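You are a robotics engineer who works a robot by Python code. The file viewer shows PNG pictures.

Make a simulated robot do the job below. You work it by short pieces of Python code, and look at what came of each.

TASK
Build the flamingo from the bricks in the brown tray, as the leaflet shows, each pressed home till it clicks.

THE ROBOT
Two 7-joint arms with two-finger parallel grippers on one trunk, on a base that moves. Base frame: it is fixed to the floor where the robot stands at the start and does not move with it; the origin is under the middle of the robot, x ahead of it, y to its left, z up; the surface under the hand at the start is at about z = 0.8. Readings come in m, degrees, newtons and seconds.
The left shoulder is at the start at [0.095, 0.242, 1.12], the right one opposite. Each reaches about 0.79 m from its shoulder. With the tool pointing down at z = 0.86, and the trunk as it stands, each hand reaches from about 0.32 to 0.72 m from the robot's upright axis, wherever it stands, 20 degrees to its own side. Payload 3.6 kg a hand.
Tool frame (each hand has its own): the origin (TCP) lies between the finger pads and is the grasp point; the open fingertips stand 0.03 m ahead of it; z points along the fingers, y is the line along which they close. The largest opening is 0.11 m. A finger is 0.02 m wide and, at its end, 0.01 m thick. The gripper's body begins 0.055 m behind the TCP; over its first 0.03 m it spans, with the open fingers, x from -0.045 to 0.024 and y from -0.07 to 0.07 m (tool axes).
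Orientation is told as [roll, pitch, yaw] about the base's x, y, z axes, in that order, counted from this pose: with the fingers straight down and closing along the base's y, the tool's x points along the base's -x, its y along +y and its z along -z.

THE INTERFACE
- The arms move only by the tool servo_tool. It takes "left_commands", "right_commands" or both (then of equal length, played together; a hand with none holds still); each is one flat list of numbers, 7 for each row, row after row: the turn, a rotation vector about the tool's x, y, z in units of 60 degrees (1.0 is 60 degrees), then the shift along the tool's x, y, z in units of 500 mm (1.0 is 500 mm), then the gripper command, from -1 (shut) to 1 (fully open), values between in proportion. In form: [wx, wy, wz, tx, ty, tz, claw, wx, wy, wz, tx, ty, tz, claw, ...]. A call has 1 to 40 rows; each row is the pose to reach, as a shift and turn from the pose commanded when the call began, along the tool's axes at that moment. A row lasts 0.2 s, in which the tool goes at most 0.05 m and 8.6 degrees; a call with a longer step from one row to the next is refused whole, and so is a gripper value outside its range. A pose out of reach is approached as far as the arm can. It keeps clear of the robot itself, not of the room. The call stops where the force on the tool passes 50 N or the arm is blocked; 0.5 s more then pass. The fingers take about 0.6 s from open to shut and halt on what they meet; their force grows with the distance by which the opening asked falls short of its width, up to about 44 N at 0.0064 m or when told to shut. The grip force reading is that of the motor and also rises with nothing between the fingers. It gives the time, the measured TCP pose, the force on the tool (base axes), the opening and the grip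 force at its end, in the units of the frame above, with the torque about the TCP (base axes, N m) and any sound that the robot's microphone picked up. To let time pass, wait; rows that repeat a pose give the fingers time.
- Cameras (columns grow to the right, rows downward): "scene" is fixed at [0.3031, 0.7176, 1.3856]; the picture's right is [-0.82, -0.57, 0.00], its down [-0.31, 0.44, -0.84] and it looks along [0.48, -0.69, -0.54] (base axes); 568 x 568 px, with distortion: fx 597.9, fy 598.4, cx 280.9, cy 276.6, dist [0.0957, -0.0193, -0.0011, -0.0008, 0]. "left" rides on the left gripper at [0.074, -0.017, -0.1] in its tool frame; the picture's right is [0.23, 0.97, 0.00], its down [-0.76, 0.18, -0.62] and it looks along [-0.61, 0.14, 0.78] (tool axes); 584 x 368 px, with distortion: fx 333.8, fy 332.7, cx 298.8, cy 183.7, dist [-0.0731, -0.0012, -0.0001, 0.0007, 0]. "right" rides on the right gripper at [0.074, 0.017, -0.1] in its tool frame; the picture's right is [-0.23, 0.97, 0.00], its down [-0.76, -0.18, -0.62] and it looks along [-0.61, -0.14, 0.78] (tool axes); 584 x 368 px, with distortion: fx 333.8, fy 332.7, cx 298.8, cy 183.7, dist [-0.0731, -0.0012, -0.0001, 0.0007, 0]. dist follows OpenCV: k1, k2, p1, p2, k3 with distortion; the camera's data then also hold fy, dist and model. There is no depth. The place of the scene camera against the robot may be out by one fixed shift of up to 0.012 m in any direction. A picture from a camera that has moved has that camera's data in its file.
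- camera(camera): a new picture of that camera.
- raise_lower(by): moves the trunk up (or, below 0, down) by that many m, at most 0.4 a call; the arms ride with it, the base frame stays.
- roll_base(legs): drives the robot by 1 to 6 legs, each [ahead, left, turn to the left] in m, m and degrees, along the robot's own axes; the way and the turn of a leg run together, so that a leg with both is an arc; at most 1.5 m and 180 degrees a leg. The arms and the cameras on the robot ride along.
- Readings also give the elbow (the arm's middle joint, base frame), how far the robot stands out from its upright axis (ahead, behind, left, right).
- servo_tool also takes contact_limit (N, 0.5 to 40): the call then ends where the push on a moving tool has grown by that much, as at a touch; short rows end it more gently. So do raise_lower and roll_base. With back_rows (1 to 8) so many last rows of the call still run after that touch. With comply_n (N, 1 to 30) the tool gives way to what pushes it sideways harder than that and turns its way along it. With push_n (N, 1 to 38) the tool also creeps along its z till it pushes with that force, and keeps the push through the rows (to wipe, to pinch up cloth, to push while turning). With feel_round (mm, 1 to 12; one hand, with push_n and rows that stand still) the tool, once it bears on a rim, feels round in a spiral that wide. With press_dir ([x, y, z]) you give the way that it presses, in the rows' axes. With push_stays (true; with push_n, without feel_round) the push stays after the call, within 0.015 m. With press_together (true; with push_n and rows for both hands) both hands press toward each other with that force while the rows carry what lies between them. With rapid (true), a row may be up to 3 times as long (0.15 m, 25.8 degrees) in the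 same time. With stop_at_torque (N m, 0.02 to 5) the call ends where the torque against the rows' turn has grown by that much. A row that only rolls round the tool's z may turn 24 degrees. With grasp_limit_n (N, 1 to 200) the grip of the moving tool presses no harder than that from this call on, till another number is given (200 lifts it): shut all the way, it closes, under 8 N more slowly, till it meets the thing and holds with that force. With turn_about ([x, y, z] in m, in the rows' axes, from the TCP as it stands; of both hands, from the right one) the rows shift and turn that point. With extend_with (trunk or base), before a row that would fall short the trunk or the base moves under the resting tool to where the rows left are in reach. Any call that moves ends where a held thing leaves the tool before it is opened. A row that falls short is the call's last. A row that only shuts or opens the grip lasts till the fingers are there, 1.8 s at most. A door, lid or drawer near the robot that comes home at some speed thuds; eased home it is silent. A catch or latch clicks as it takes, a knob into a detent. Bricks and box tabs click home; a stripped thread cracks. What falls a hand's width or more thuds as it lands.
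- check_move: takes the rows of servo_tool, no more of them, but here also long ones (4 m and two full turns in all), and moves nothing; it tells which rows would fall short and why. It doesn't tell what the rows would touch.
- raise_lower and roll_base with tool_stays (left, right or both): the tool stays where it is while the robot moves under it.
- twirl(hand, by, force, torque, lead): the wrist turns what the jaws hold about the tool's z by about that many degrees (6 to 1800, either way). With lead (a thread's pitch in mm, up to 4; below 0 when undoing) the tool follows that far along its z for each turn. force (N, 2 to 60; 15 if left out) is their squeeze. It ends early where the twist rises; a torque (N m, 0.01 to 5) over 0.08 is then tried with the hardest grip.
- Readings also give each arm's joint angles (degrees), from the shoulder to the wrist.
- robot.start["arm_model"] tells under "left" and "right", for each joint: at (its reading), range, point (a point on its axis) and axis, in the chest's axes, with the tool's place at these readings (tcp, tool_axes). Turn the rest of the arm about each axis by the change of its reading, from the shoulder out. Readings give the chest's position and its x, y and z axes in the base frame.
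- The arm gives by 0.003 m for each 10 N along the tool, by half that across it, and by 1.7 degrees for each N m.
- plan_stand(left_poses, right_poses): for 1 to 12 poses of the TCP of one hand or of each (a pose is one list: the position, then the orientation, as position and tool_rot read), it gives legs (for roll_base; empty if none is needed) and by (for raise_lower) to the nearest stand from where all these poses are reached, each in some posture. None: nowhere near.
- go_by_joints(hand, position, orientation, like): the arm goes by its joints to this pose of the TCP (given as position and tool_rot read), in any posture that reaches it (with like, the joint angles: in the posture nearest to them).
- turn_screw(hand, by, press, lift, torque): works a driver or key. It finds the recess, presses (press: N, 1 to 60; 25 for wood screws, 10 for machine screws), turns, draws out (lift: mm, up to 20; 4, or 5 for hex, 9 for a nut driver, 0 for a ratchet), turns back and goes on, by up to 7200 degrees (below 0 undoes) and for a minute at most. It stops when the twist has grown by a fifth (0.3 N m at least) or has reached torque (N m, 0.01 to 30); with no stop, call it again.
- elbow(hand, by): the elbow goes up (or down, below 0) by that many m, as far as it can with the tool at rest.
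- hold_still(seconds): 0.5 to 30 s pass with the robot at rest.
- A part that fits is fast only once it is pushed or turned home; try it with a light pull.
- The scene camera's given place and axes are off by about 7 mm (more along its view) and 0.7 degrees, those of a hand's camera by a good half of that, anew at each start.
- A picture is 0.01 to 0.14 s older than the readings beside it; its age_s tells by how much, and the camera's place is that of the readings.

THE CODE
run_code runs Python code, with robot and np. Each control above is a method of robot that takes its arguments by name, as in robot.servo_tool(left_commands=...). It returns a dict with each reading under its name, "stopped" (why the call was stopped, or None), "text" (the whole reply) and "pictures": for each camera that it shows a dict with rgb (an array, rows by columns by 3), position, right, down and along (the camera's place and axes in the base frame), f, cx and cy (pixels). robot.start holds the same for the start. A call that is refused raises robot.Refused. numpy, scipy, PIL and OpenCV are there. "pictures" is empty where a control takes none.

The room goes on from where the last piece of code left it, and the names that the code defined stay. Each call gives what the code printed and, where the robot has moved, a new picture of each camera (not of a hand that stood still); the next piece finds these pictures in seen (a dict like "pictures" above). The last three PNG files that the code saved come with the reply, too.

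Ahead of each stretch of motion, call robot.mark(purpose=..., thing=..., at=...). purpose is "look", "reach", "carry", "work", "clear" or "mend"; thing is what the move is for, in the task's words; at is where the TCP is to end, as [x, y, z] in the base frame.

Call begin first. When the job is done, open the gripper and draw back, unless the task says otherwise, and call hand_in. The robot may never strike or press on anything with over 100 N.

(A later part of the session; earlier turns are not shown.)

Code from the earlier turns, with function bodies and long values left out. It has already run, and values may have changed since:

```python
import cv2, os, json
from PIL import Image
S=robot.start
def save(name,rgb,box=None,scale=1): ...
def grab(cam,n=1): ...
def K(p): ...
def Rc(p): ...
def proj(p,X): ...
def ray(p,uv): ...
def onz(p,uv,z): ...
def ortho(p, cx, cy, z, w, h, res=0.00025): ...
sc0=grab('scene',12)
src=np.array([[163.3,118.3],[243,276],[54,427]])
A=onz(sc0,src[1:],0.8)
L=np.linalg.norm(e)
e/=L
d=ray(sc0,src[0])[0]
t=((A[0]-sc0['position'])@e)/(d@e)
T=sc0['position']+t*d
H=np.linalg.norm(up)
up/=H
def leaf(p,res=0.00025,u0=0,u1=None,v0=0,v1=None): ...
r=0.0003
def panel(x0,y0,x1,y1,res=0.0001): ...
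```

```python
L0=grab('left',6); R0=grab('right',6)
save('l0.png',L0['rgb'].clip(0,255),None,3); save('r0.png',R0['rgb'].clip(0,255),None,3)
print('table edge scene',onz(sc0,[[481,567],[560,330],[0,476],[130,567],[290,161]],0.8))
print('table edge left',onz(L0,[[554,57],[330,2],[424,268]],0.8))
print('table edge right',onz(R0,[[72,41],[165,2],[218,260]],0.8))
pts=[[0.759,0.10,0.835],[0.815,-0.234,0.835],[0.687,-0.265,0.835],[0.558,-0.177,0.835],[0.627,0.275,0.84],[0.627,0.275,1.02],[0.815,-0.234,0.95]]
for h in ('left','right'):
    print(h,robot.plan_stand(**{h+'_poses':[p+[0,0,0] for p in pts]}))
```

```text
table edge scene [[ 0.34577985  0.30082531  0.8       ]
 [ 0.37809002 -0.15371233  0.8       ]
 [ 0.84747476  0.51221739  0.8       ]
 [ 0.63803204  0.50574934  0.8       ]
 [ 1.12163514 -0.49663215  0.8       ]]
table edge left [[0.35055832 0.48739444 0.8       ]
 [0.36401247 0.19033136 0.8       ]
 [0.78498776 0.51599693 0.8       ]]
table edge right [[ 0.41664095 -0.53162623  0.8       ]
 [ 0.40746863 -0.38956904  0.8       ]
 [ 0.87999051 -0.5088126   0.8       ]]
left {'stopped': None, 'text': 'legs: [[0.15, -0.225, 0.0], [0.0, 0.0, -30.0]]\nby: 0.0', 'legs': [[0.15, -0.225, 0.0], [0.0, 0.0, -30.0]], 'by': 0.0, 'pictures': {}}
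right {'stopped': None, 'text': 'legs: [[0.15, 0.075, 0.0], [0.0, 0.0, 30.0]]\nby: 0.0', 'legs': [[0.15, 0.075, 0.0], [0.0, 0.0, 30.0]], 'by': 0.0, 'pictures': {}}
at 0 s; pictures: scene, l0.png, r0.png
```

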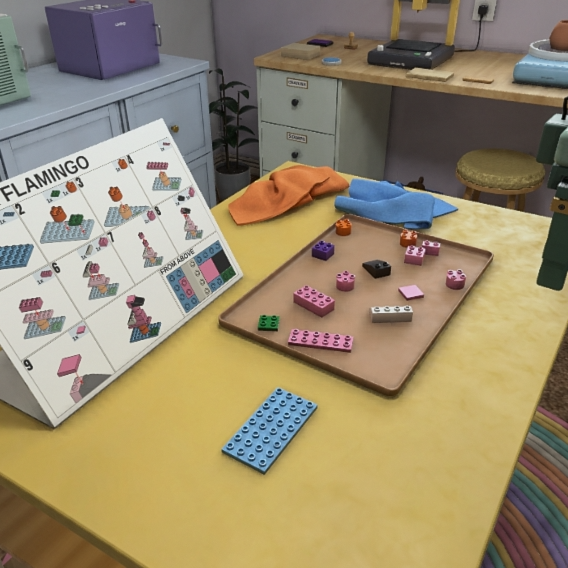

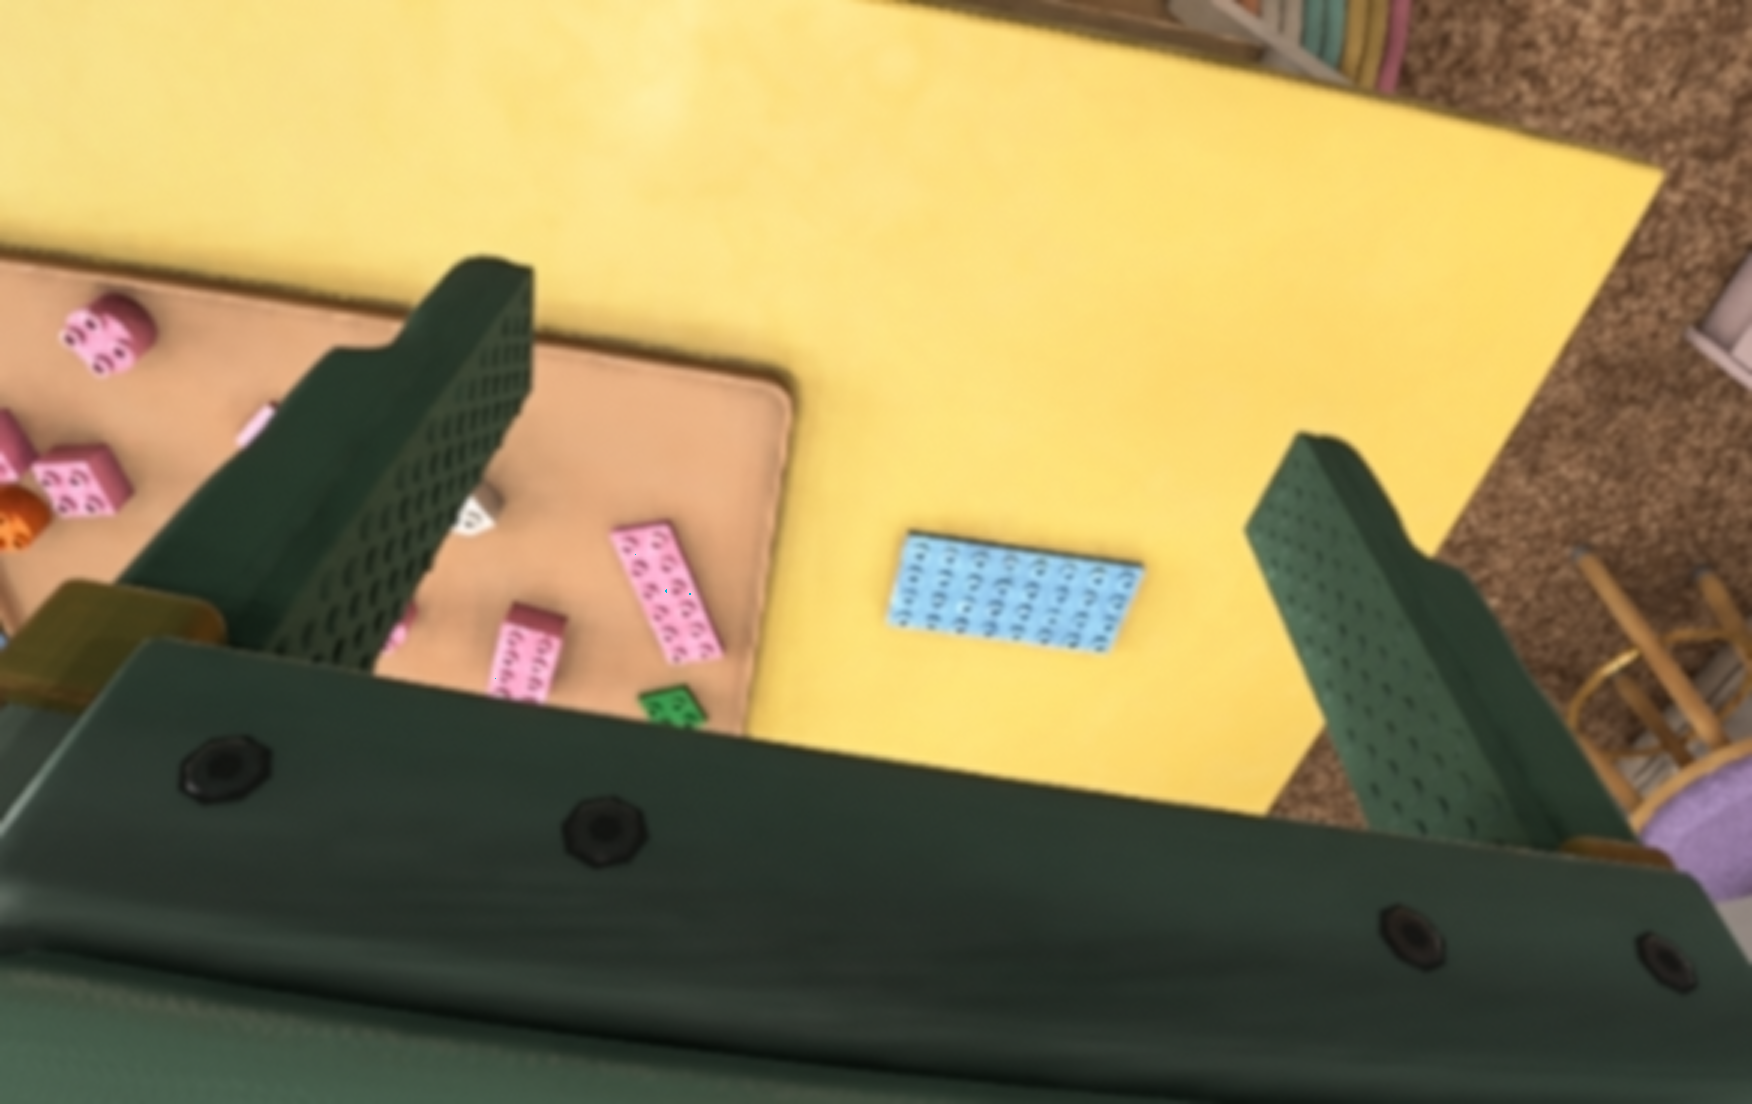

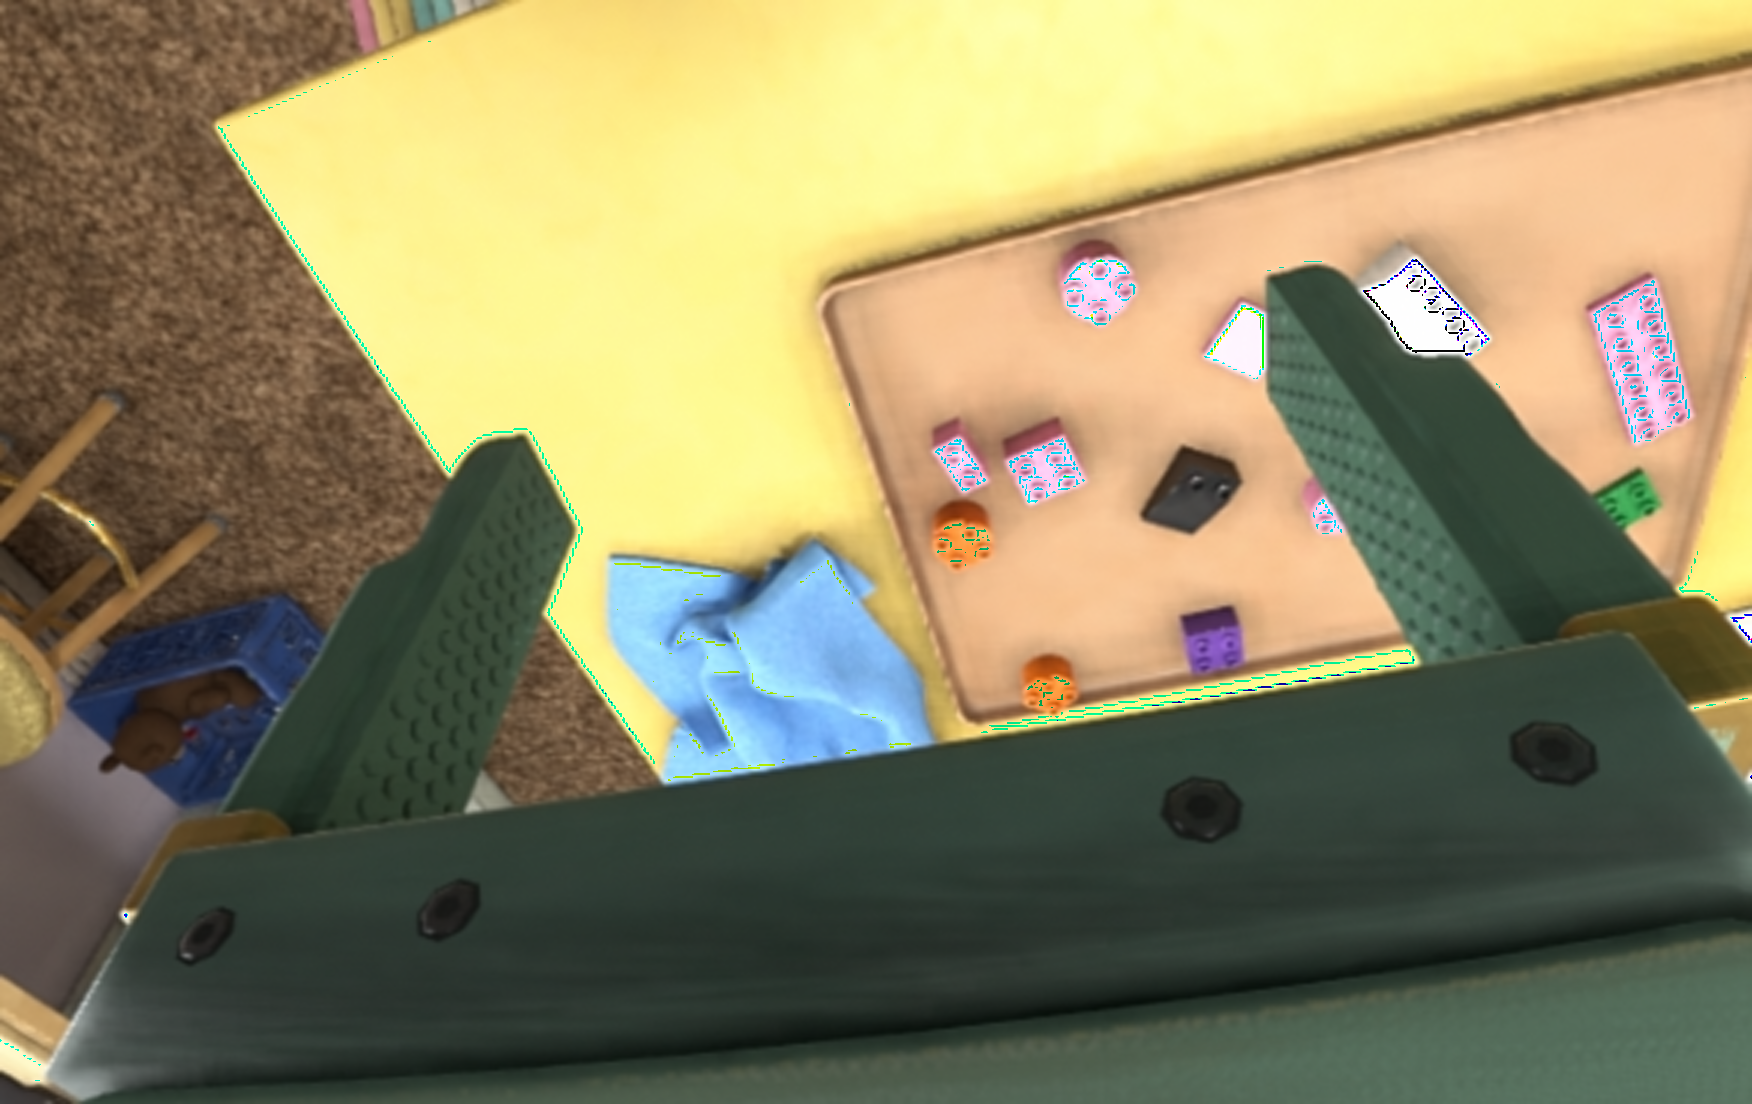

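```python
def save(name,rgb,box=None,scale=1):
    im=np.asarray(rgb).astype(np.float32)
    if box: im=im[box[1]:box[3],box[0]:box[2]]
    if scale!=1: im=cv2.resize(im,None,fx=scale,fy=scale,interpolation=cv2.INTER_CUBIC)
    Image.fromarray(np.clip(im,0,255).astype(np.uint8)).save(name)
from scipy.spatial.transform import Rotation as Rot
from scipy.optimize import least_squares
R00=np.diag([-1.,1,-1])
def Rtool(rpy): return Rot.from_euler('xyz',rpy,degrees=True).as_matrix()@R00
def Rz(a): return Rot.from_euler('z',a,degrees=True).as_matrix()
AM=S['arm_model']
def fk(h,q):
    m=AM[h]; R=np.eye(3); t=np.zeros(3); pts=[]
    for i in range(7):
        a=np.array(m['axis'][i]); a/=np.linalg.norm(a); p=np.array(m['point'][i])
        pts.append(R@p+t)
        Ri=Rot.from_rotvec(a*np.radians(q[i]-m['at'][i])).as_matrix()
        t=R@(p-Ri@p)+t; R=R@Ri
    return R@np.array(m['tcp'])+t, R@np.array(m['tool_axes']).T, np.array(pts)
Cp=np.array(S['chest position']); Ca=np.array(S['chest axes']).T
for h in ('left','right'):
    p,R,pts=fk(h,AM[h]['at']); print(Cp+Ca@p,S[h+'_position'],np.round(Ca@R,3))
def ik(h,pos,yaw,stand,q0,dz=0):
    sx,sy,sa=stand
    pl=Ca.T@(Rz(sa).T@(np.array(pos)-[sx,sy,dz])-Cp); Rl=Ca.T@Rz(sa).T@Rtool([0,0,yaw])
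    rg=np.array(AM[h]['range'])
    def f(q):
        p,R,_=fk(h,q)
        return np.r_[(p-pl)*1000,Rot.from_matrix(R@Rl.T).as_rotvec()*300,(q-q0)*0.003]
    s=least_squares(f,np.clip(q0,rg[:,0]+1.01,rg[:,1]-1.01),bounds=(rg[:,0]+1,rg[:,1]-1),max_nfev=60)
    return s.x,np.linalg.norm(s.fun[:6])
def path(h,stand,wps):
    q=np.array(AM[h]['at']); p0=Rz(stand[2])@np.array(S[h+'_position'])+[stand[0],stand[1],0]; y0=stand[2]
    for p,y in wps:
        worst=0
        for s in np.linspace(0,1,6)[1:]:
            q,e=ik(h,p0+(np.array(p)-p0)*s,y0+(y-y0)*s,stand,q); worst=max(worst,e)
        print(p,y,np.round(q),round(e,1),round(worst,1)); p0=np.array(p); y0=y
P=[0.627,0.275,0.86]
for h,st in (('right',(0.15,0.075,30)),('left',(0.15,-0.225,-30))):
    print(h)
    path(h,st,[([0.759,0.1,0.835],30),(P,93),([0.815,-0.234,0.835],0),(P,3),([0.606,-0.023,0.835],-55),(P,-87),([0.69,-0.14,0.835],-35),([0.627,0.275,0.98],93)])
```

```text
[0.39805427 0.156      1.10527451] [0.3799, 0.1566, 1.1136] [[-1.    -0.002 -0.016]
 [-0.002  1.     0.004]
 [ 0.016  0.004 -1.   ]]
[ 0.46941154 -0.2319      1.1292875 ] [0.4504, -0.2322, 1.1405] [[-1.     0.    -0.014]
 [ 0.     1.    -0.004]
 [ 0.014 -0.004 -1.   ]]
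right
[0.759, 0.1, 0.835] 30 [ 101.   48. -105.   92. -117.   88. -161.] 0.0 0.0
[0.627, 0.275, 0.86] 93 [ 127.    8. -137.  103.  -90.   50. -171.] 47.7 47.7
[0.815, -0.234, 0.835] 0 [ 135.   83. -146.   85. -108.   78. -171.] 17.4 17.4
[0.627, 0.275, 0.86] 3 [ 113.   16. -118.   92. -101.   77. -104.] 0.0 0.0
[0.606, -0.023, 0.835] -55 [ 121.   75. -134.  136. -129.   82.  -56.] 0.0 0.0
[0.627, 0.275, 0.86] -87 [ 106.   19. -109.   92. -111.   86.  -17.] 0.0 0.0
[0.69, -0.14, 0.835] -35 [ 120.   94. -126.  119. -127.   89. -115.] 0.0 0.0
[0.627, 0.275, 0.98] 93 [ 138.   14. -127.  110.  -90.   63. -171.] 79.3 79.3
left
[0.759, 0.1, 0.835] 30 [ 122.   97. -125.   95.  113.  -90.   86.] 0.0 0.0
[0.627, 0.275, 0.86] 93 [ 112.  128. -105.   97.  114. -101.  125.] 0.0 0.0
[0.815, -0.234, 0.835] 0 [ 101.   46. -106.   78.  118.  -87.   87.] 0.0 0.0
[0.627, 0.275, 0.86] 3 [ 107.  127. -104.   97.  115.  -97.   33.] 0.0 0.0
[0.606, -0.023, 0.835] -55 [ 107.  101. -117.  137.   99.  -90.   40.] 0.0 0.0
[0.627, 0.275, 0.86] -87 [ 116.  129. -105.   97.  114. -105.  -54.] 0.0 0.0
[0.69, -0.14, 0.835] -35 [ 106.   71. -114.  118.  106.  -85.   68.] 0.0 0.0
[0.627, 0.275, 0.98] 93 [  89.  129.  -78.   98.  134. -110.  129.] 0.0 0.0
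at 0 s; pictures: none, as the robot has not moved
```

```python
def cam_in_tool(p,pos,rpy):
    Rt=Rtool(rpy); return Rt.T@(p['position']-np.array(pos)), Rc(p)@Rt
for h,p in (('left',L0),('right',R0)):
    c,Rct=cam_in_tool(p,S[h+'_position'],S[h+'_tool_rot']); print(h,c,np.round(Rct,4))
    Rt=Rtool(S[h+'_tool_rot'])
    tips=np.array([[sx*0.01,sy*0.055,0.03] for sy in(-1,1) for sx in (1,-1)])
    print(proj(p,tips@Rt.T+S[h+'_position'])*3+1)
def crop_grid(name,rgb,box,scale,pts=None,lines=None):
    im=np.asarray(rgb).astype(np.float32)[box[1]:box[3],box[0]:box[2]]
    im=np.ascontiguousarray(np.clip(cv2.resize(im,None,fx=scale,fy=scale,interpolation=cv2.INTER_CUBIC),0,255).astype(np.uint8))
    f=lambda q:(np.asarray(q)-box[:2]+0.5)*scale-0.5
    if pts is not None:
        for q in pts: cv2.circle(im,tuple(int(v) for v in np.round(f(q)*16)),2*16,(255,0,0),-1,cv2.LINE_AA,4)
    if lines is not None:
        for l in lines: cv2.polylines(im,[np.round(f(l)*16).astype(np.int32)],False,(255,0,0),1,cv2.LINE_AA,4)
    if name: Image.fromarray(im).save(name)
    return im
crop_grid('a.png',sc0['rgb'],(215,380,325,480),10)
crop_grid('b.png',sc0['rgb'],(250,275,360,360),12)
crop_grid('c.png',sc0['rgb'],(350,220,475,330),11);
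```

```text
left [ 0.07425491 -0.01753931 -0.10142298] [[ 2.281e-01  9.736e-01 -2.000e-04]
 [-7.623e-01  1.785e-01 -6.221e-01]
 [-6.057e-01  1.421e-01  7.829e-01]]
[[ 528.55205096  268.33639891]
 [ 526.8018884   391.46364688]
 [1261.8507706   423.32159947]
 [1208.61462525  524.38864488]]
right [ 0.07455537  0.0173548  -0.09892203] [[-0.2292  0.9734  0.0012]
 [-0.7617 -0.1786 -0.6228]
 [-0.606  -0.1437  0.7824]]
[[ 532.33373452  432.75371866]
 [ 586.23511474  534.08210891]
 [1275.31385185  275.93779772]
 [1276.42052784  400.12643544]]
at 0 s; pictures: a.png, b.png, c.png
```

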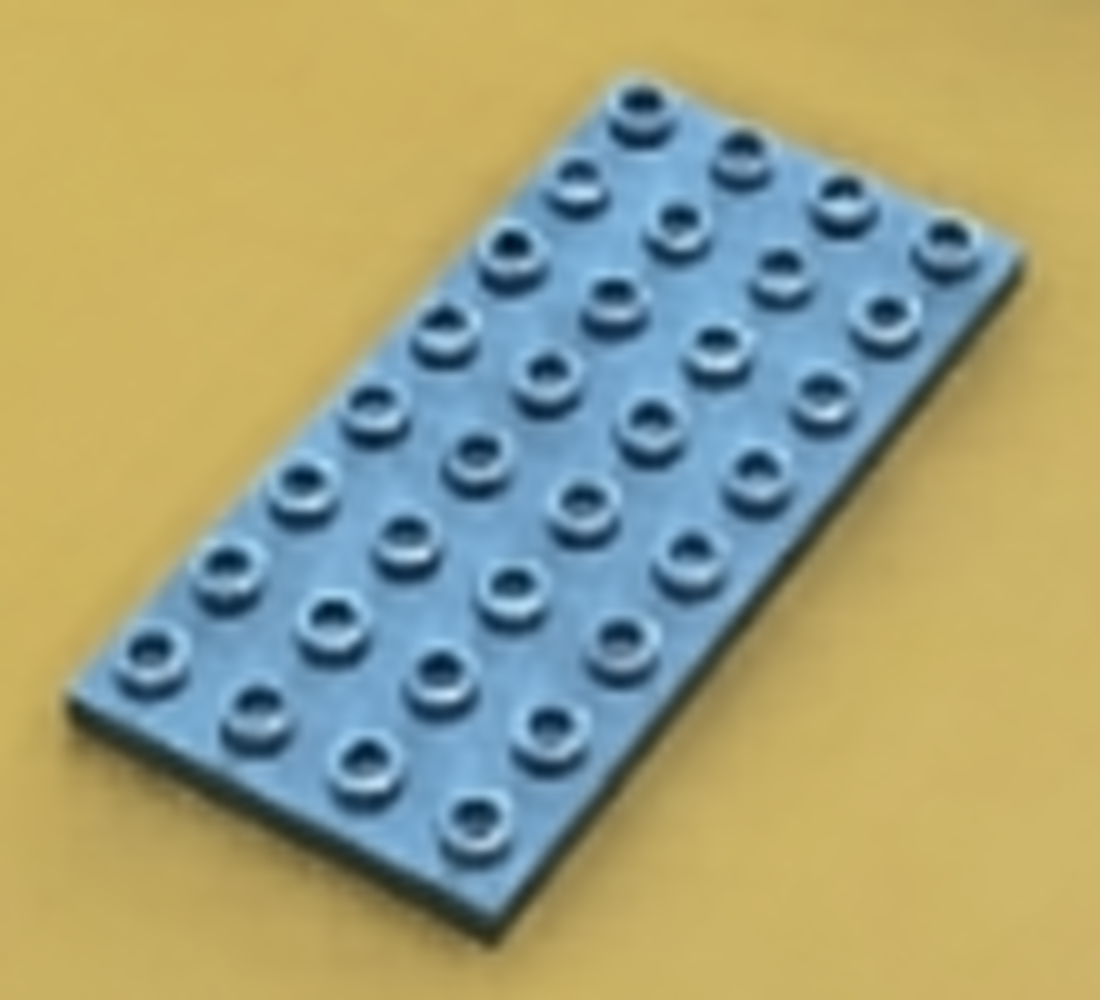

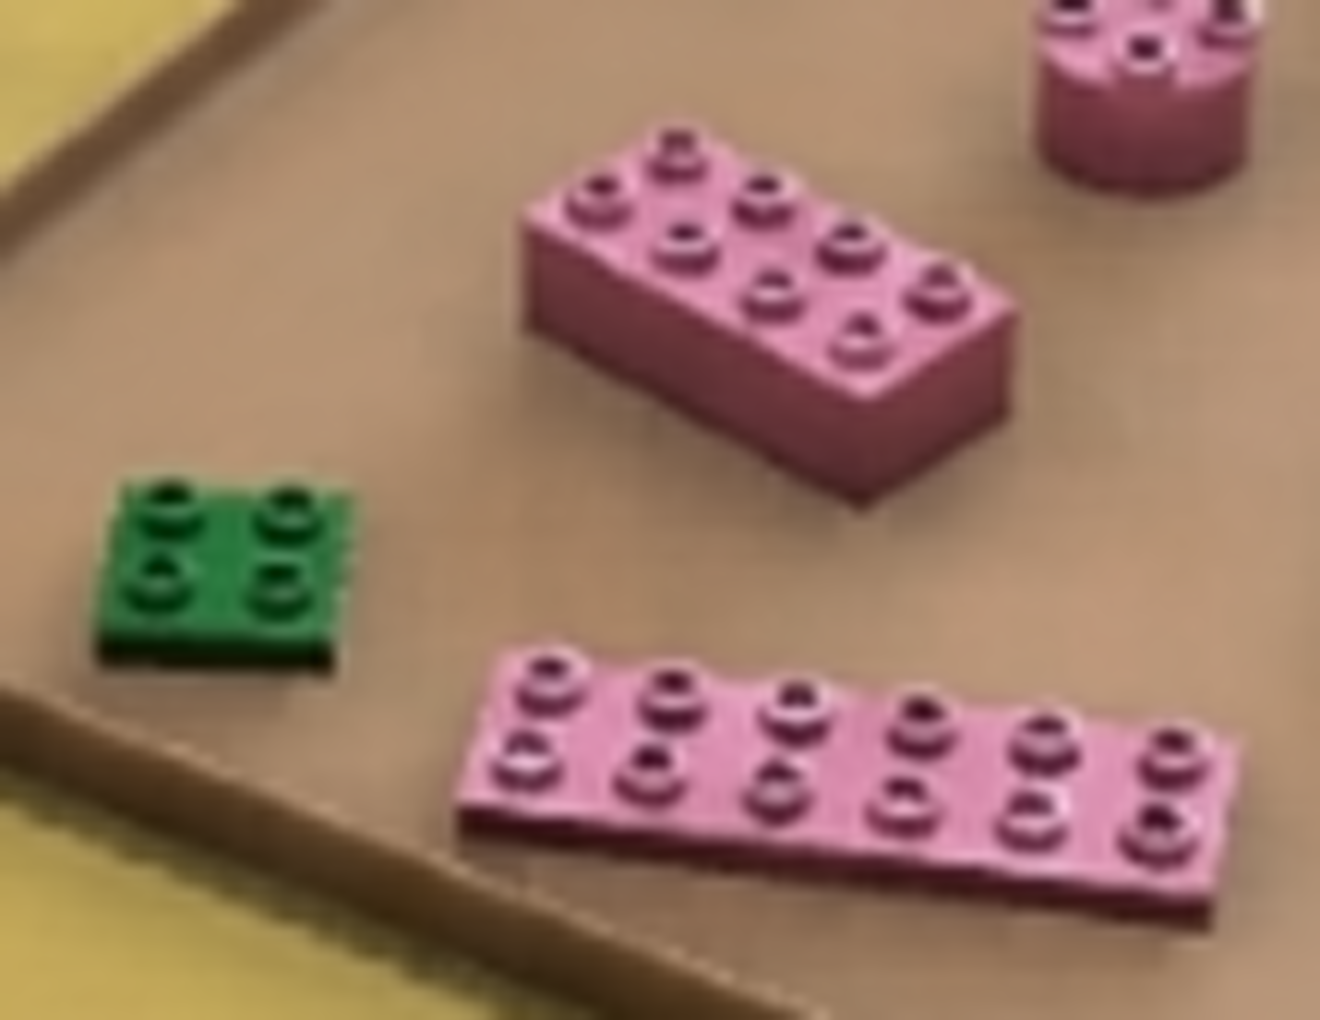

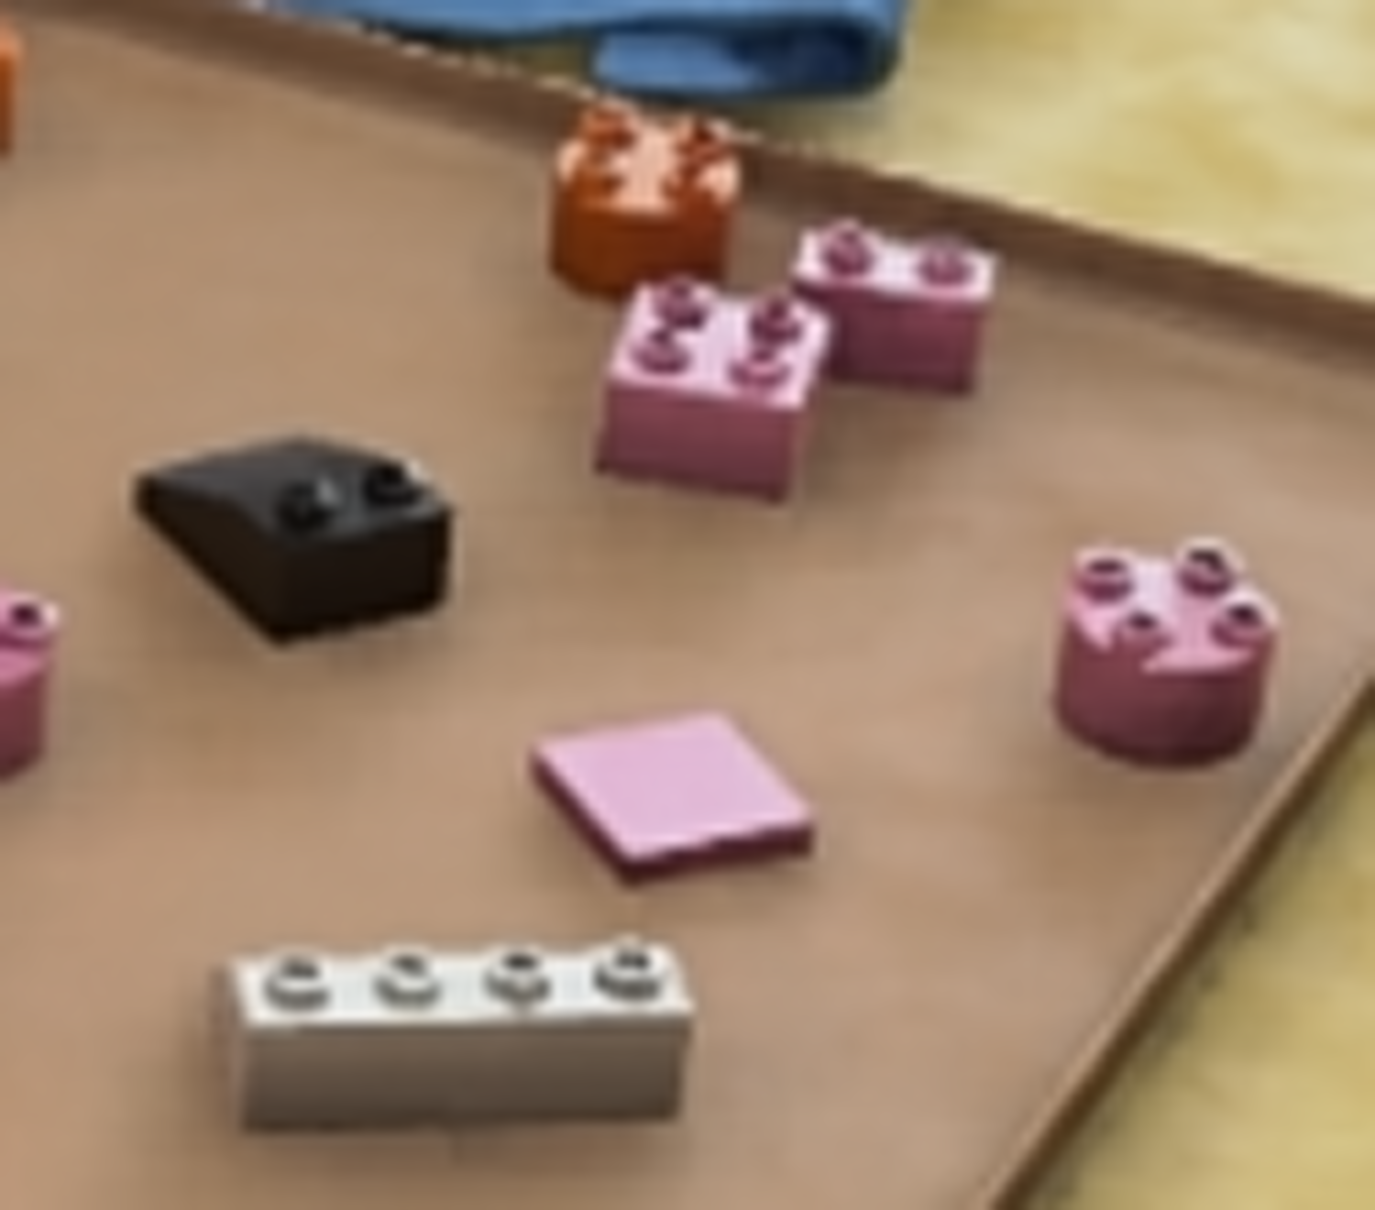

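```python
src=r'''
import numpy as np, cv2
from scipy.spatial.transform import Rotation as Rot
DIM=dict(p=0.016,gap=0.0001,hb=0.0192,hp=0.0064,sr=0.0048,sh=0.0036,hr=0.003,lip=0.0034)
# kind, nx, ny, height key.  slopes fall toward +x, studs on the -x row
KINDS=dict(base=('box',8,4,'hp'),green=('box',2,2,'hp'),p26=('box',6,2,'hp'),b24=('box',4,2,'hb'),b22=('box',2,2,'hb'),
 purple=('box',2,2,'hb'),b12=('box',1,2,'hb'),tile=('tile',2,2,'hp'),white=('slope',2,4,'hb'),black=('slope',3,2,'hb'),
 orA=('round',2,2,'hb'),orB=('round',2,2,'hb'),prA=('round',2,2,'hb'),prB=('round',2,2,'hb'))
def T_(x,y,z,yaw,R=None):
    T=np.eye(4); T[:3,:3]=Rot.from_euler('z',yaw,degrees=True).as_matrix() if R is None else R; T[:3,3]=x,y,z; return T
def ap(T,X): return np.asarray(X)@T[:3,:3].T+T[:3,3]
def dT(d):
    T=np.eye(4); T[:3,:3]=Rot.from_rotvec(d[3:6]).as_matrix(); T[:3,3]=d[:3]; return T
def studs(name,D=DIM):
    k,nx,ny,hk=KINDS[name]; p=D['p']
    if k=='tile': return np.zeros((0,3))
    xs=(np.arange(nx)-(nx-1)/2)*p; ys=(np.arange(ny)-(ny-1)/2)*p
    if k=='slope': xs=xs[:1]
    return np.array([[x,y,D[hk]] for x in xs for y in ys])
NA=24; ANG=np.arange(NA)*2*np.pi/NA; CIR=np.c_[np.cos(ANG),np.sin(ANG),np.zeros(NA)]
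NB=48; ANB=np.arange(NB)*2*np.pi/NB; CIB=np.c_[np.cos(ANB),np.sin(ANB),np.zeros(NB)]
def body(name,D=DIM):
    k,nx,ny,hk=KINDS[name]; a=nx*D['p']/2-D['gap']; b=ny*D['p']/2-D['gap']; h=D[hk]
    if k=='round':
        F=[(CIB*a+[0,0,h],np.array([0,0,1.]),0)]
        for i in range(NB):
            j=(i+1)%NB; n=CIB[i]+CIB[j]
            F.append((np.array([CIB[i]*a,CIB[j]*a,CIB[j]*a+[0,0,h],CIB[i]*a+[0,0,h]]),n,1+i//6))
        return F
    prof=[(-a,0),(-a,h),(a,h),(a,0)] if k!='slope' else [(-a,0),(-a,h),(-a+D['p'],h),(a,D['lip']),(a,0)]
    F=[(np.array([[x,s*b,z] for x,z in prof]),np.array([0,s,0.]),1+(s>0)) for s in(-1,1)]
    for i in range(len(prof)-1):
        (x0,z0),(x1,z1)=prof[i],prof[i+1]
        F.append((np.array([[x0,-b,z0],[x0,b,z0],[x1,b,z1],[x1,-b,z1]]),np.array([-(z1-z0),0,x1-x0]),0 if i==1 else 3+i))
    return F
def pc(p,c):
    x=c[...,0]/c[...,2]; y=c[...,1]/c[...,2]
    k1,k2,p1,p2,k3=p['dist']; r2=np.minimum(x*x+y*y,2.0)
    d=1+k1*r2+k2*r2**2
    return np.stack([(x*d+2*p1*x*y+p2*(r2+2*x*x))*p['f']+p['cx'],(y*d+p1*(r2+2*y*y)+2*p2*x*y)*p['fy']+p['cy']],-1)
NL=14
def render(p,parts,box,ss,D=DIM):
    # parts: list of (name, T part->camera) in painting order
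    W,H=(box[2]-box[0])*ss,(box[3]-box[1])*ss
    lab=np.zeros((H,W),np.uint8)
    def px(T,X): return np.round(((pc(p,ap(T,X))-box[:2]+0.5)*ss-0.5)*16).astype(np.int32)
    def fill(q,l,img=lab): cv2.fillConvexPoly(img,q,int(l),8,4)
    for n,(name,T) in enumerate(parts):
        o=1+n*NL; eye=-T[:3,:3].T@T[:3,3]
        F=[f for f in body(name,D) if f[1]@(eye-f[0][0])>0]
        for P,nn,l in sorted(F,key=lambda f:-f[2]):
            if len(P)<=5:
                s=np.linspace(0,1,4,endpoint=False)[None,:,None]; P=(P[:,None]*(1-s)+np.roll(P,-1,0)[:,None]*s).reshape(-1,3)
            cv2.fillPoly(lab,[px(T,P)],int(o+l),8,4)
        S=studs(name,D)
        for s in sorted(S,key=lambda s:-np.linalg.norm(s-eye)):
            up=[0,0,D['sh']]
            q=px(T,np.r_[s+CIR*D['sr'],s+CIR*D['sr']+up,s+CIR*D['hr']+up,s+CIR*D['hr']])
            fill(cv2.convexHull(q[:2*NA]),o+9); fill(q[NA:2*NA],o+10); fill(q[2*NA:3*NA],o+11)
            ar,I=cv2.intersectConvexConvex(q[2*NA:3*NA].astype(np.float32),q[3*NA:].astype(np.float32))
            if ar>0 and I is not None and len(I)>2: fill(np.round(I).astype(np.int32).reshape(-1,2),o+12)
    return lab
def cover(lab,ss,labs):
    H,W=lab.shape[0]//ss,lab.shape[1]//ss
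    idx=(np.arange(H*ss)[:,None]//ss)*W+np.arange(W*ss)[None]//ss
    lut=np.full(256,len(labs)); lut[labs]=np.arange(len(labs))
    c=np.bincount((idx*(len(labs)+1)+lut[lab]).ravel(),minlength=H*W*(len(labs)+1)).reshape(H,W,-1)
    return (c[...,:-1]/ss**2).astype(np.float32)
def gb(a,s):
    return cv2.GaussianBlur(a,(0,0),s,borderType=cv2.BORDER_REPLICATE).reshape(a.shape)
def bbox(p,parts,m=8):
    uv=np.concatenate([pc(p,ap(T,np.concatenate([f[0] for f in body(n)]+[studs(n)+[0,0,0.004]]))) for n,T in parts])
    H,W=p['rgb'].shape[:2]
    return np.array([max(0,int(uv[:,0].min())-m),max(0,int(uv[:,1].min())-m),min(W,int(uv[:,0].max())+m+1),min(H,int(uv[:,1].max())+m+1)])
def fit(p,mk,x0,step,mask=None,sig=1.0,hp=3.0,it=8,ss=4,coarse=(3,1.5),prior=None,show=False,near=4):
    # mk(x)->(parts,D)
    x=np.array(x0,float); step=np.array(step,float)
    for extra in list(coarse)+[0]:
        parts,D=mk(x); box=bbox(p,parts,int(8+3*extra))
        I=np.asarray(p['rgb'],np.float32)[box[1]:box[3],box[0]:box[2]]
        w=np.ones(I.shape[:2],np.float32) if mask is None else mask[box[1]:box[3],box[0]:box[2]].astype(np.float32)
        s_=ss if extra==0 else 2
        lab=render(p,parts,box,s_,D); labs=[l for l in np.unique(lab) if l>0]
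        obj=(cover(lab,s_,labs).sum(-1)>0).astype(np.uint8); k=int(near+2*extra)
        w=w*cv2.dilate(obj,cv2.getStructuringElement(cv2.MORPH_ELLIPSE,(2*k+1,2*k+1)))
        sel=w>0; w3=w[...,None]; h2=hp+2*extra; wb=gb(w3,h2)+1e-6; we=gb(w3,extra)+1e-6 if extra else None
        def filt(a): return ((gb(a*w3,extra)/we if extra else a)-gb(a*w3,h2)/wb)[sel]
        Y=filt(I)
        def B(x):
            pr,D=mk(x); return filt(gb(cover(render(p,pr,box,s_,D),s_,labs),sig))
        wt=np.ones(len(Y))
        for i in range(it if extra==0 else 4):
            A=B(x)
            for _ in range(2):
                Aw=A*wt[:,None]; G=Aw.T@A+1e-3*np.eye(A.shape[1]); C=np.linalg.solve(G,Aw.T@Y); r=Y-A@C
                rn=np.linalg.norm(r,axis=1); wt=1/np.maximum(1,rn/(2.0*np.median(rn)+1e-6))
            st=step*(1+extra)
            J=[]
            for j in range(len(x)):
                e=np.zeros(len(x)); e[j]=st[j]
                d=(B(x+e)-B(x-e))@C/2
                d=d-A@np.linalg.solve(G,Aw.T@d)
                J.append((d*np.sqrt(wt)[:,None]).ravel())
            J=np.array(J).T; rr=(r*np.sqrt(wt)[:,None]).ravel(); v=(rr**2).mean()*12
            Hs=J.T@J/v; g=J.T@rr/v
            if prior is not None:
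                pw=(st/np.array(prior))**2; Hs=Hs+np.diag(pw); g=g-pw*(x-x0)/st
            dx=np.linalg.solve(Hs+1e-6*np.eye(len(x)),g); dx=dx/max(1,np.abs(dx).max()/5)
            x=x+dx*st
            if np.abs(dx).max()<0.04: break
    cov=np.linalg.inv(Hs+1e-9*np.eye(len(x)))*np.outer(st,st)
    return dict(x=x,sd=np.sqrt(np.diag(cov)),cov=cov,q=float((r**2).sum()/(Y**2).sum()),box=box)
def overlay(p,parts,scale=5,D=DIM,box=None,mask=None,m=12):
    box=bbox(p,parts,m) if box is None else np.array(box)
    lab=render(p,parts,box,scale,D)
    im=np.clip(cv2.resize(np.asarray(p['rgb'],np.float32)[box[1]:box[3],box[0]:box[2]],None,fx=scale,fy=scale,interpolation=cv2.INTER_CUBIC),0,255).astype(np.uint8)
    e=np.zeros(lab.shape,bool); e[1:]|=lab[1:]!=lab[:-1]; e[:,1:]|=lab[:,1:]!=lab[:,:-1]
    if mask is not None: e&=cv2.resize(mask[box[1]:box[3],box[0]:box[2]].astype(np.uint8),None,fx=scale,fy=scale,interpolation=cv2.INTER_NEAREST)>0
    im[e]=(0.3*im[e]+0.7*np.array([0,255,255])).astype(np.uint8)
    return im
def tile(ims,W=1500):
    rows=[];cur=[];w=0
    for im in ims:
        if cur and w+im.shape[1]>W: rows.append(cur);cur=[];w=0
        cur.append(im); w+=im.shape[1]
    rows.append(cur); W=max(sum(i.shape[1] for i in r) for r in rows)
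    out=np.zeros((sum(max(i.shape[0] for i in r) for r in rows),W,3),np.uint8); y=0
    for r in rows:
        x=0
        for i in r: out[y:y+i.shape[0],x:x+i.shape[1]]=i; x+=i.shape[1]
        y+=max(i.shape[0] for i in r)
    return out
'''
open('fitlib.py','w').write(src); exec(src)
import time
def Twc(p):
    T=np.eye(4); T[:3,:3]=Rc(p).T; T[:3,3]=p['position']; return T
inv=np.linalg.inv
Ci=inv(Twc(sc0))
t0=time.time()
def mk(x):
    D=dict(DIM); D.update(hp=x[4],sr=x[5],sh=x[6],hr=x[7]); return [('base',Ci@T_(*x[:4]))],D
f=fit(sc0,mk,[0.627,0.275,0.799,-87.5,0.0064,0.0048,0.0036,0.003],[3e-4,3e-4,3e-4,0.3,3e-4,2e-4,3e-4,2e-4],sig=0.6,coarse=(1,),ss=6)
print(f,time.time()-t0)
ims=[overlay(sc0,*mk(f['x'])[:1],8,mk(f['x'])[1])]
def mk(x):
    D=dict(DIM); D.update(hb=x[4],sr=x[5],sh=x[6],hr=x[7]); return [('b24',Ci@T_(*x[:4]))],D
f=fit(sc0,mk,[0.729,0.016,0.803,-8,0.0192,0.0048,0.0036,0.003],[3e-4,3e-4,3e-4,0.3,3e-4,2e-4,3e-4,2e-4],sig=0.6,coarse=(2,1,),ss=6)
print(f['x'],f['sd'],f['q'])
ims.append(overlay(sc0,*mk(f['x'])[:1],8,mk(f['x'])[1]))
save('a.png',tile(ims))
```

```text
{'x': array([ 6.25694576e-01,  2.77468824e-01,  8.02713541e-01, -8.72168052e+01,
        6.40214946e-03,  4.49723052e-03,  3.74900533e-03,  3.02815665e-03]), 'sd': array([4.02519944e-05, 5.34467468e-05, 1.06698373e-04, 1.91489187e-02,
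       9.39936322e-05, 2.51332395e-05, 5.47823111e-05, 2.91128782e-05]), 'cov': array([[ 1.62022305e-09, -1.92728094e-09, -2.86808186e-09,
         1.18215597e-07, -1.65617420e-11, -4.51766876e-11,
         2.96021537e-10,  6.01023551e-11],
       [-1.92728094e-09,  2.85655474e-09,  3.87025923e-09,
        -1.06260054e-07,  1.11453634e-12,  2.74963618e-11,
        -3.25012919e-10, -6.21548312e-11],
       [-2.86808186e-09,  3.87025923e-09,  1.13845427e-08,
        -1.36579321e-07, -6.52459452e-09, -1.32043530e-10,
         1.54733902e-10,  4.12406455e-11],
       [ 1.18215597e-07, -1.06260054e-07, -1.36579321e-07,
         3.66681089e-04, -4.57733243e-08, -1.49394985e-08,
         3.36581372e-08,  2.67093239e-08],
       [-1.65617420e-11,  1.11453634e-12, -6.52459452e-09,
        -4.57733243e-08,  8.83480289e-09,  7.72687520e-10,
        -2.50709334e-09, -5.67418786e-10],
       [-4.51766876e-11,  2.74963618e-11, -1.32043530e-10,
        -1.49394985e-08,  7.72687520e-10,  6.31679728e-10,
        -3.55740866e-10, -4.04622942e-10],
       [ 2.96021537e-10, -3.25012919e-10,  1.54733902e-10,
         3.36581372e-08, -2.50709334e-09, -3.55740866e-10,
         3.00110161e-09,  2.19649393e-10],
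       [ 6.01023551e-11, -6.21548312e-11,  4.12406455e-11,
         2.67093239e-08, -5.67418786e-10, -4.04622942e-10,
         2.19649393e-10,  8.47559679e-10]]), 'q': 0.10754686922234659, 'box': array([212, 379, 325, 484])} 4.178075313568115
[ 7.27649571e-01  1.45738588e-02  8.01647454e-01 -9.13245200e+00
  1.97256843e-02  4.63060885e-03  4.27854242e-03 -2.41117504e-03] [9.43957610e-05 1.46246307e-04 2.03225570e-04 8.78869259e-02
 1.62521664e-04 6.10074410e-05 8.54961857e-05 9.66314118e-05] 0.11120999059564766
at 0 s; pictures: a.png
```

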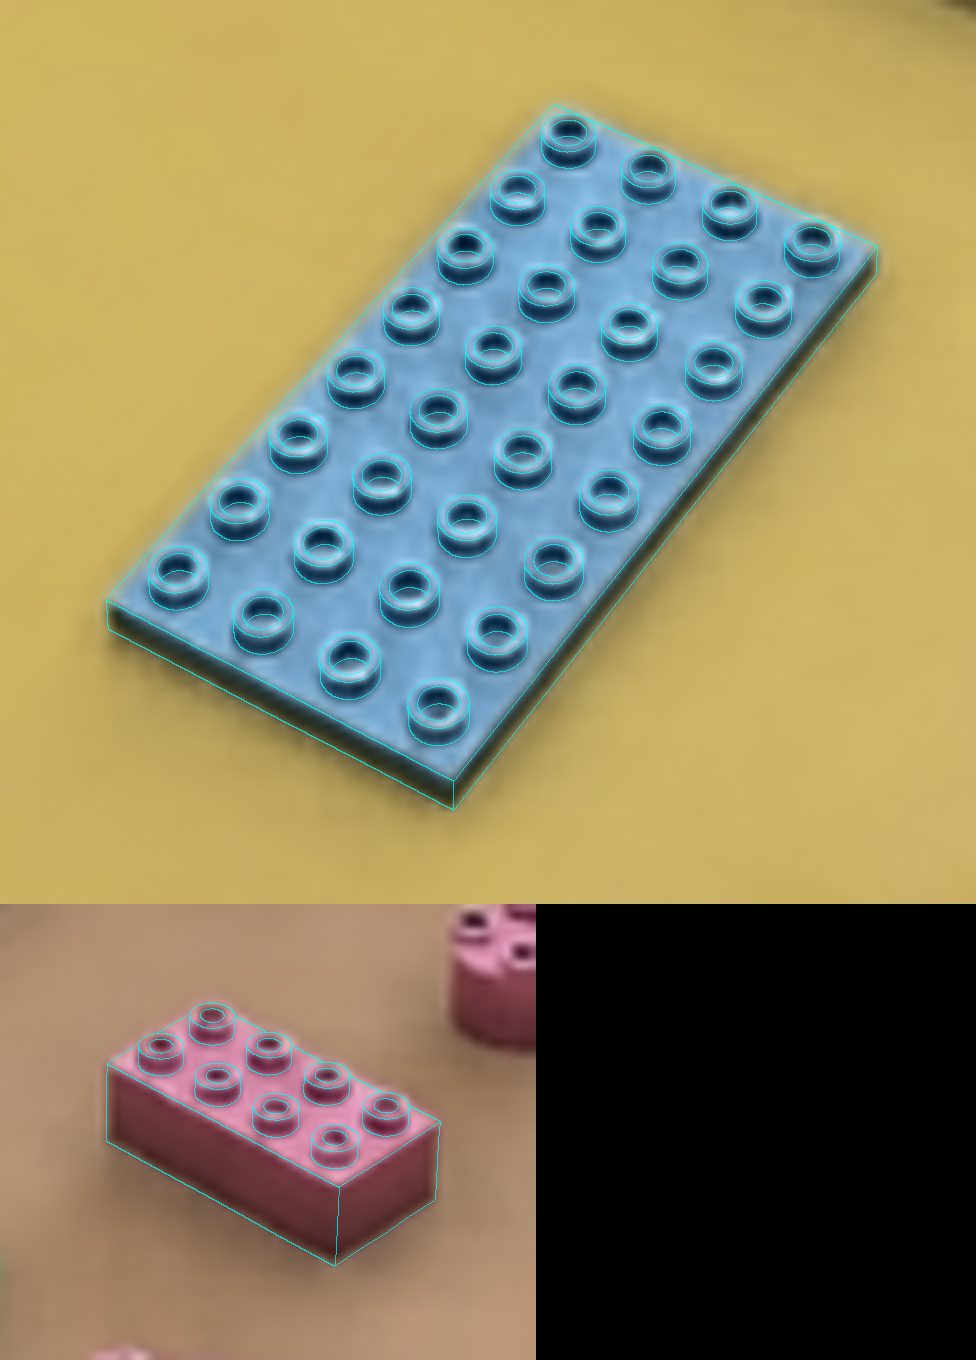

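```python
DIM.update(sh=0.004,sr=0.0047,hr=0.0029)
OBJ=dict(base=[0.6257,0.2775,-87.2],green=[0.759,0.10,30],p26=[0.668,0.089,21],b24=[0.7276,0.0146,-9],prA=[0.713,-0.063,0],white=[0.611,-0.029,-55],
 tile=[0.609,-0.111,45],black=[0.697,-0.141,-35],purple=[0.801,-0.133,0],orA=[0.815,-0.234,0],orB=[0.687,-0.265,20],b22=[0.649,-0.213,20],b12=[0.635,-0.259,110],prB=[0.558,-0.177,0])
ims=[]
for n,o in OBJ.items():
    if n=='base': continue
    best=None
    for dy in ([0,30,60] if KINDS[n][0]=='round' else [0]):
        mk=lambda x:([(n,Ci@T_(x[0],x[1],0.8045,x[2]))],DIM)
        f=fit(sc0,mk,[o[0],o[1],o[2]+dy],[3e-4,3e-4,1.0],sig=0.6,coarse=(3,1.5,0.7),ss=5)
        if best is None or f['q']<best['q']: best=f
    OBJ[n]=list(best['x']); print(n,np.round(best['x'],4),round(best['q'],3))
    ims.append(overlay(sc0,mk(best['x'])[0],7,m=6))
save('a.png',tile(ims))
```

```text
green [ 0.7569  0.1025 30.6927] 0.092
p26 [ 0.6657  0.0928 24.1003] 0.096
b24 [ 0.7261  0.0173 -9.3344] 0.119
prA [  0.7121  -0.0633 -17.9169] 0.131
white [ 6.0870e-01 -2.8600e-02 -5.1973e+01] 0.109
tile [ 0.6079 -0.1072 52.167 ] 0.05
black [  0.6926  -0.1424 -33.4858] 0.151
purple [ 0.8002 -0.1333  3.6633] 0.225
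orA [ 0.8144 -0.2344 45.2497] 0.397
orB [ 0.6869 -0.2655 16.2561] 0.482
b22 [ 0.6506 -0.2147 14.6162] 0.23
b12 [  0.6302  -0.2564 107.1098] 0.649
prB [ 0.5577 -0.178  40.9596] 0.138
at 0 s; pictures: a.png
```

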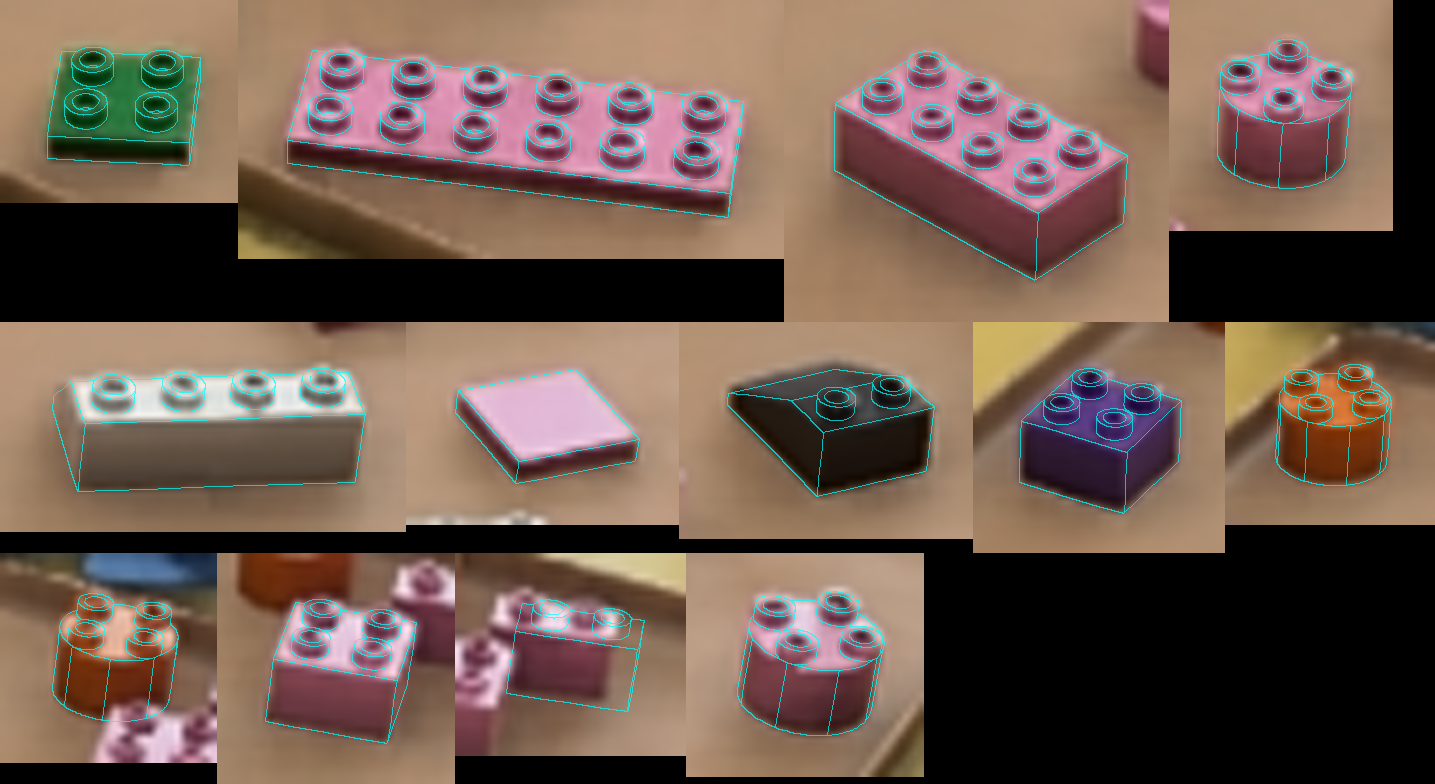

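```python
mk=lambda x:([('b12',Ci@T_(x[0],x[1],0.8045,x[2]))],DIM)
f=fit(sc0,mk,[0.638,-0.258,110],[3e-4,3e-4,1.0],sig=0.6,coarse=(0.7,),ss=5); OBJ['b12']=list(f['x']); print(f['x'],f['q'])
def Tpose(pos,rpy):
    T=np.eye(4); T[:3,:3]=Rtool(rpy); T[:3,3]=pos; return T
TTC0={h:inv(Tpose(S[h+'_position'],S[h+'_tool_rot']))@Twc(p) for h,p in(('left',L0),('right',R0))}
CAL=dict(left=np.zeros(6),right=np.zeros(6),scene=np.zeros(6))
ZZ=dict(tray=0.8045,table=0.8027)
L0['cam']='left';R0['cam']='right';sc0['cam']='scene'
def camT(p,cal=None): return Twc(p)@dT((cal or CAL)[p['cam']])
def toolT(p): return Twc(p)@inv(TTC0[p['cam']])
def keypts(n):
    k,nx,ny,hk=KINDS[n]; a=nx*0.008-0.004; b=ny*0.008-0.004
    return np.array([[sx*a,sy*b,DIM[hk]+(0.002 if k!='tile' else 0)] for sx in(-1,1) for sy in(-1,1)])
def objT(n,o=None,zz=None):
    o=OBJ[n] if o is None else o; zz=zz or ZZ
    return T_(o[0],o[1],zz['table'] if n.startswith('base') else zz['tray'],o[2])
OBS=[]
def addobs(p,key,n,Tco,sig,Tloc=np.eye(4)):
    X=keypts(n); OBS.append(dict(p={k:v for k,v in p.items() if k not in('rgb','ims')},key=key,X=ap(Tloc,X),uv=pc(p,ap(Tco,X)),sig=sig))
for n in OBJ: addobs(sc0,n,n,Ci@objT(n),0.25)
ims=[]
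for p,names,ref,uvref in ((L0,['base','p26','prB','b22'],'p26',(667/3,588/3)),(R0,['p26','prB','b22','b12','orB','black','orA'],'b22',(1043/3,468/3))):
    Cj=inv(Twc(p)); off=onz(p,uvref,0.8045+DIM[KINDS[ref][3]])[0][:2]-OBJ[ref][:2]; print(p['cam'],off)
    for n in names:
        z=objT(n)[2,3]
        mk=lambda x:([(n,Cj@T_(x[0],x[1],z,x[2]))],DIM)
        f=fit(p,mk,[OBJ[n][0]+off[0],OBJ[n][1]+off[1],OBJ[n][2]],[3e-4,3e-4,1.0],sig=1.0 if p is L0 else 0.7,coarse=(3,1.5,0.7),ss=5)
        print(n,np.round(f['x']-OBJ[n],4),round(f['q'],3)); ims.append(overlay(p,mk(f['x'])[0],7,m=6))
        addobs(p,n,n,mk(f['x'])[0][0][1],0.3)
save('a.png',tile(ims))
crop_grid('b.png',L0['rgb'],(140,75,200,145),12);crop_grid('c.png',L0['rgb'],(405,130,465,200),12);
```

```text
[  0.63708451  -0.25666576 108.5040704 ] 0.4914053422937346
left [0.00591966 0.00827354]
base [0.0116 0.0055 0.1566] 0.114
p26 [0.0124 0.0096 0.012 ] 0.109
prB [ 0.0143  0.0141 -0.6901] 0.122
b22 [0.0131 0.0145 0.3186] 0.218
right [0.01372786 0.00570601]
p26 [ 0.0126 -0.0002 -0.1116] 0.167
prB [ 0.0164  0.0059 -0.5708] 0.158
b22 [0.015  0.0064 0.1757] 0.109
b12 [ 0.0157  0.0077 -1.2138] 0.151
orB [ 0.015   0.0078 -0.695 ] 0.263
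black [0.0143 0.0051 3.1329] 0.104
orA [ 0.0132  0.0063 -0.7761] 0.665
at 0 s; pictures: a.png, b.png, c.png
```

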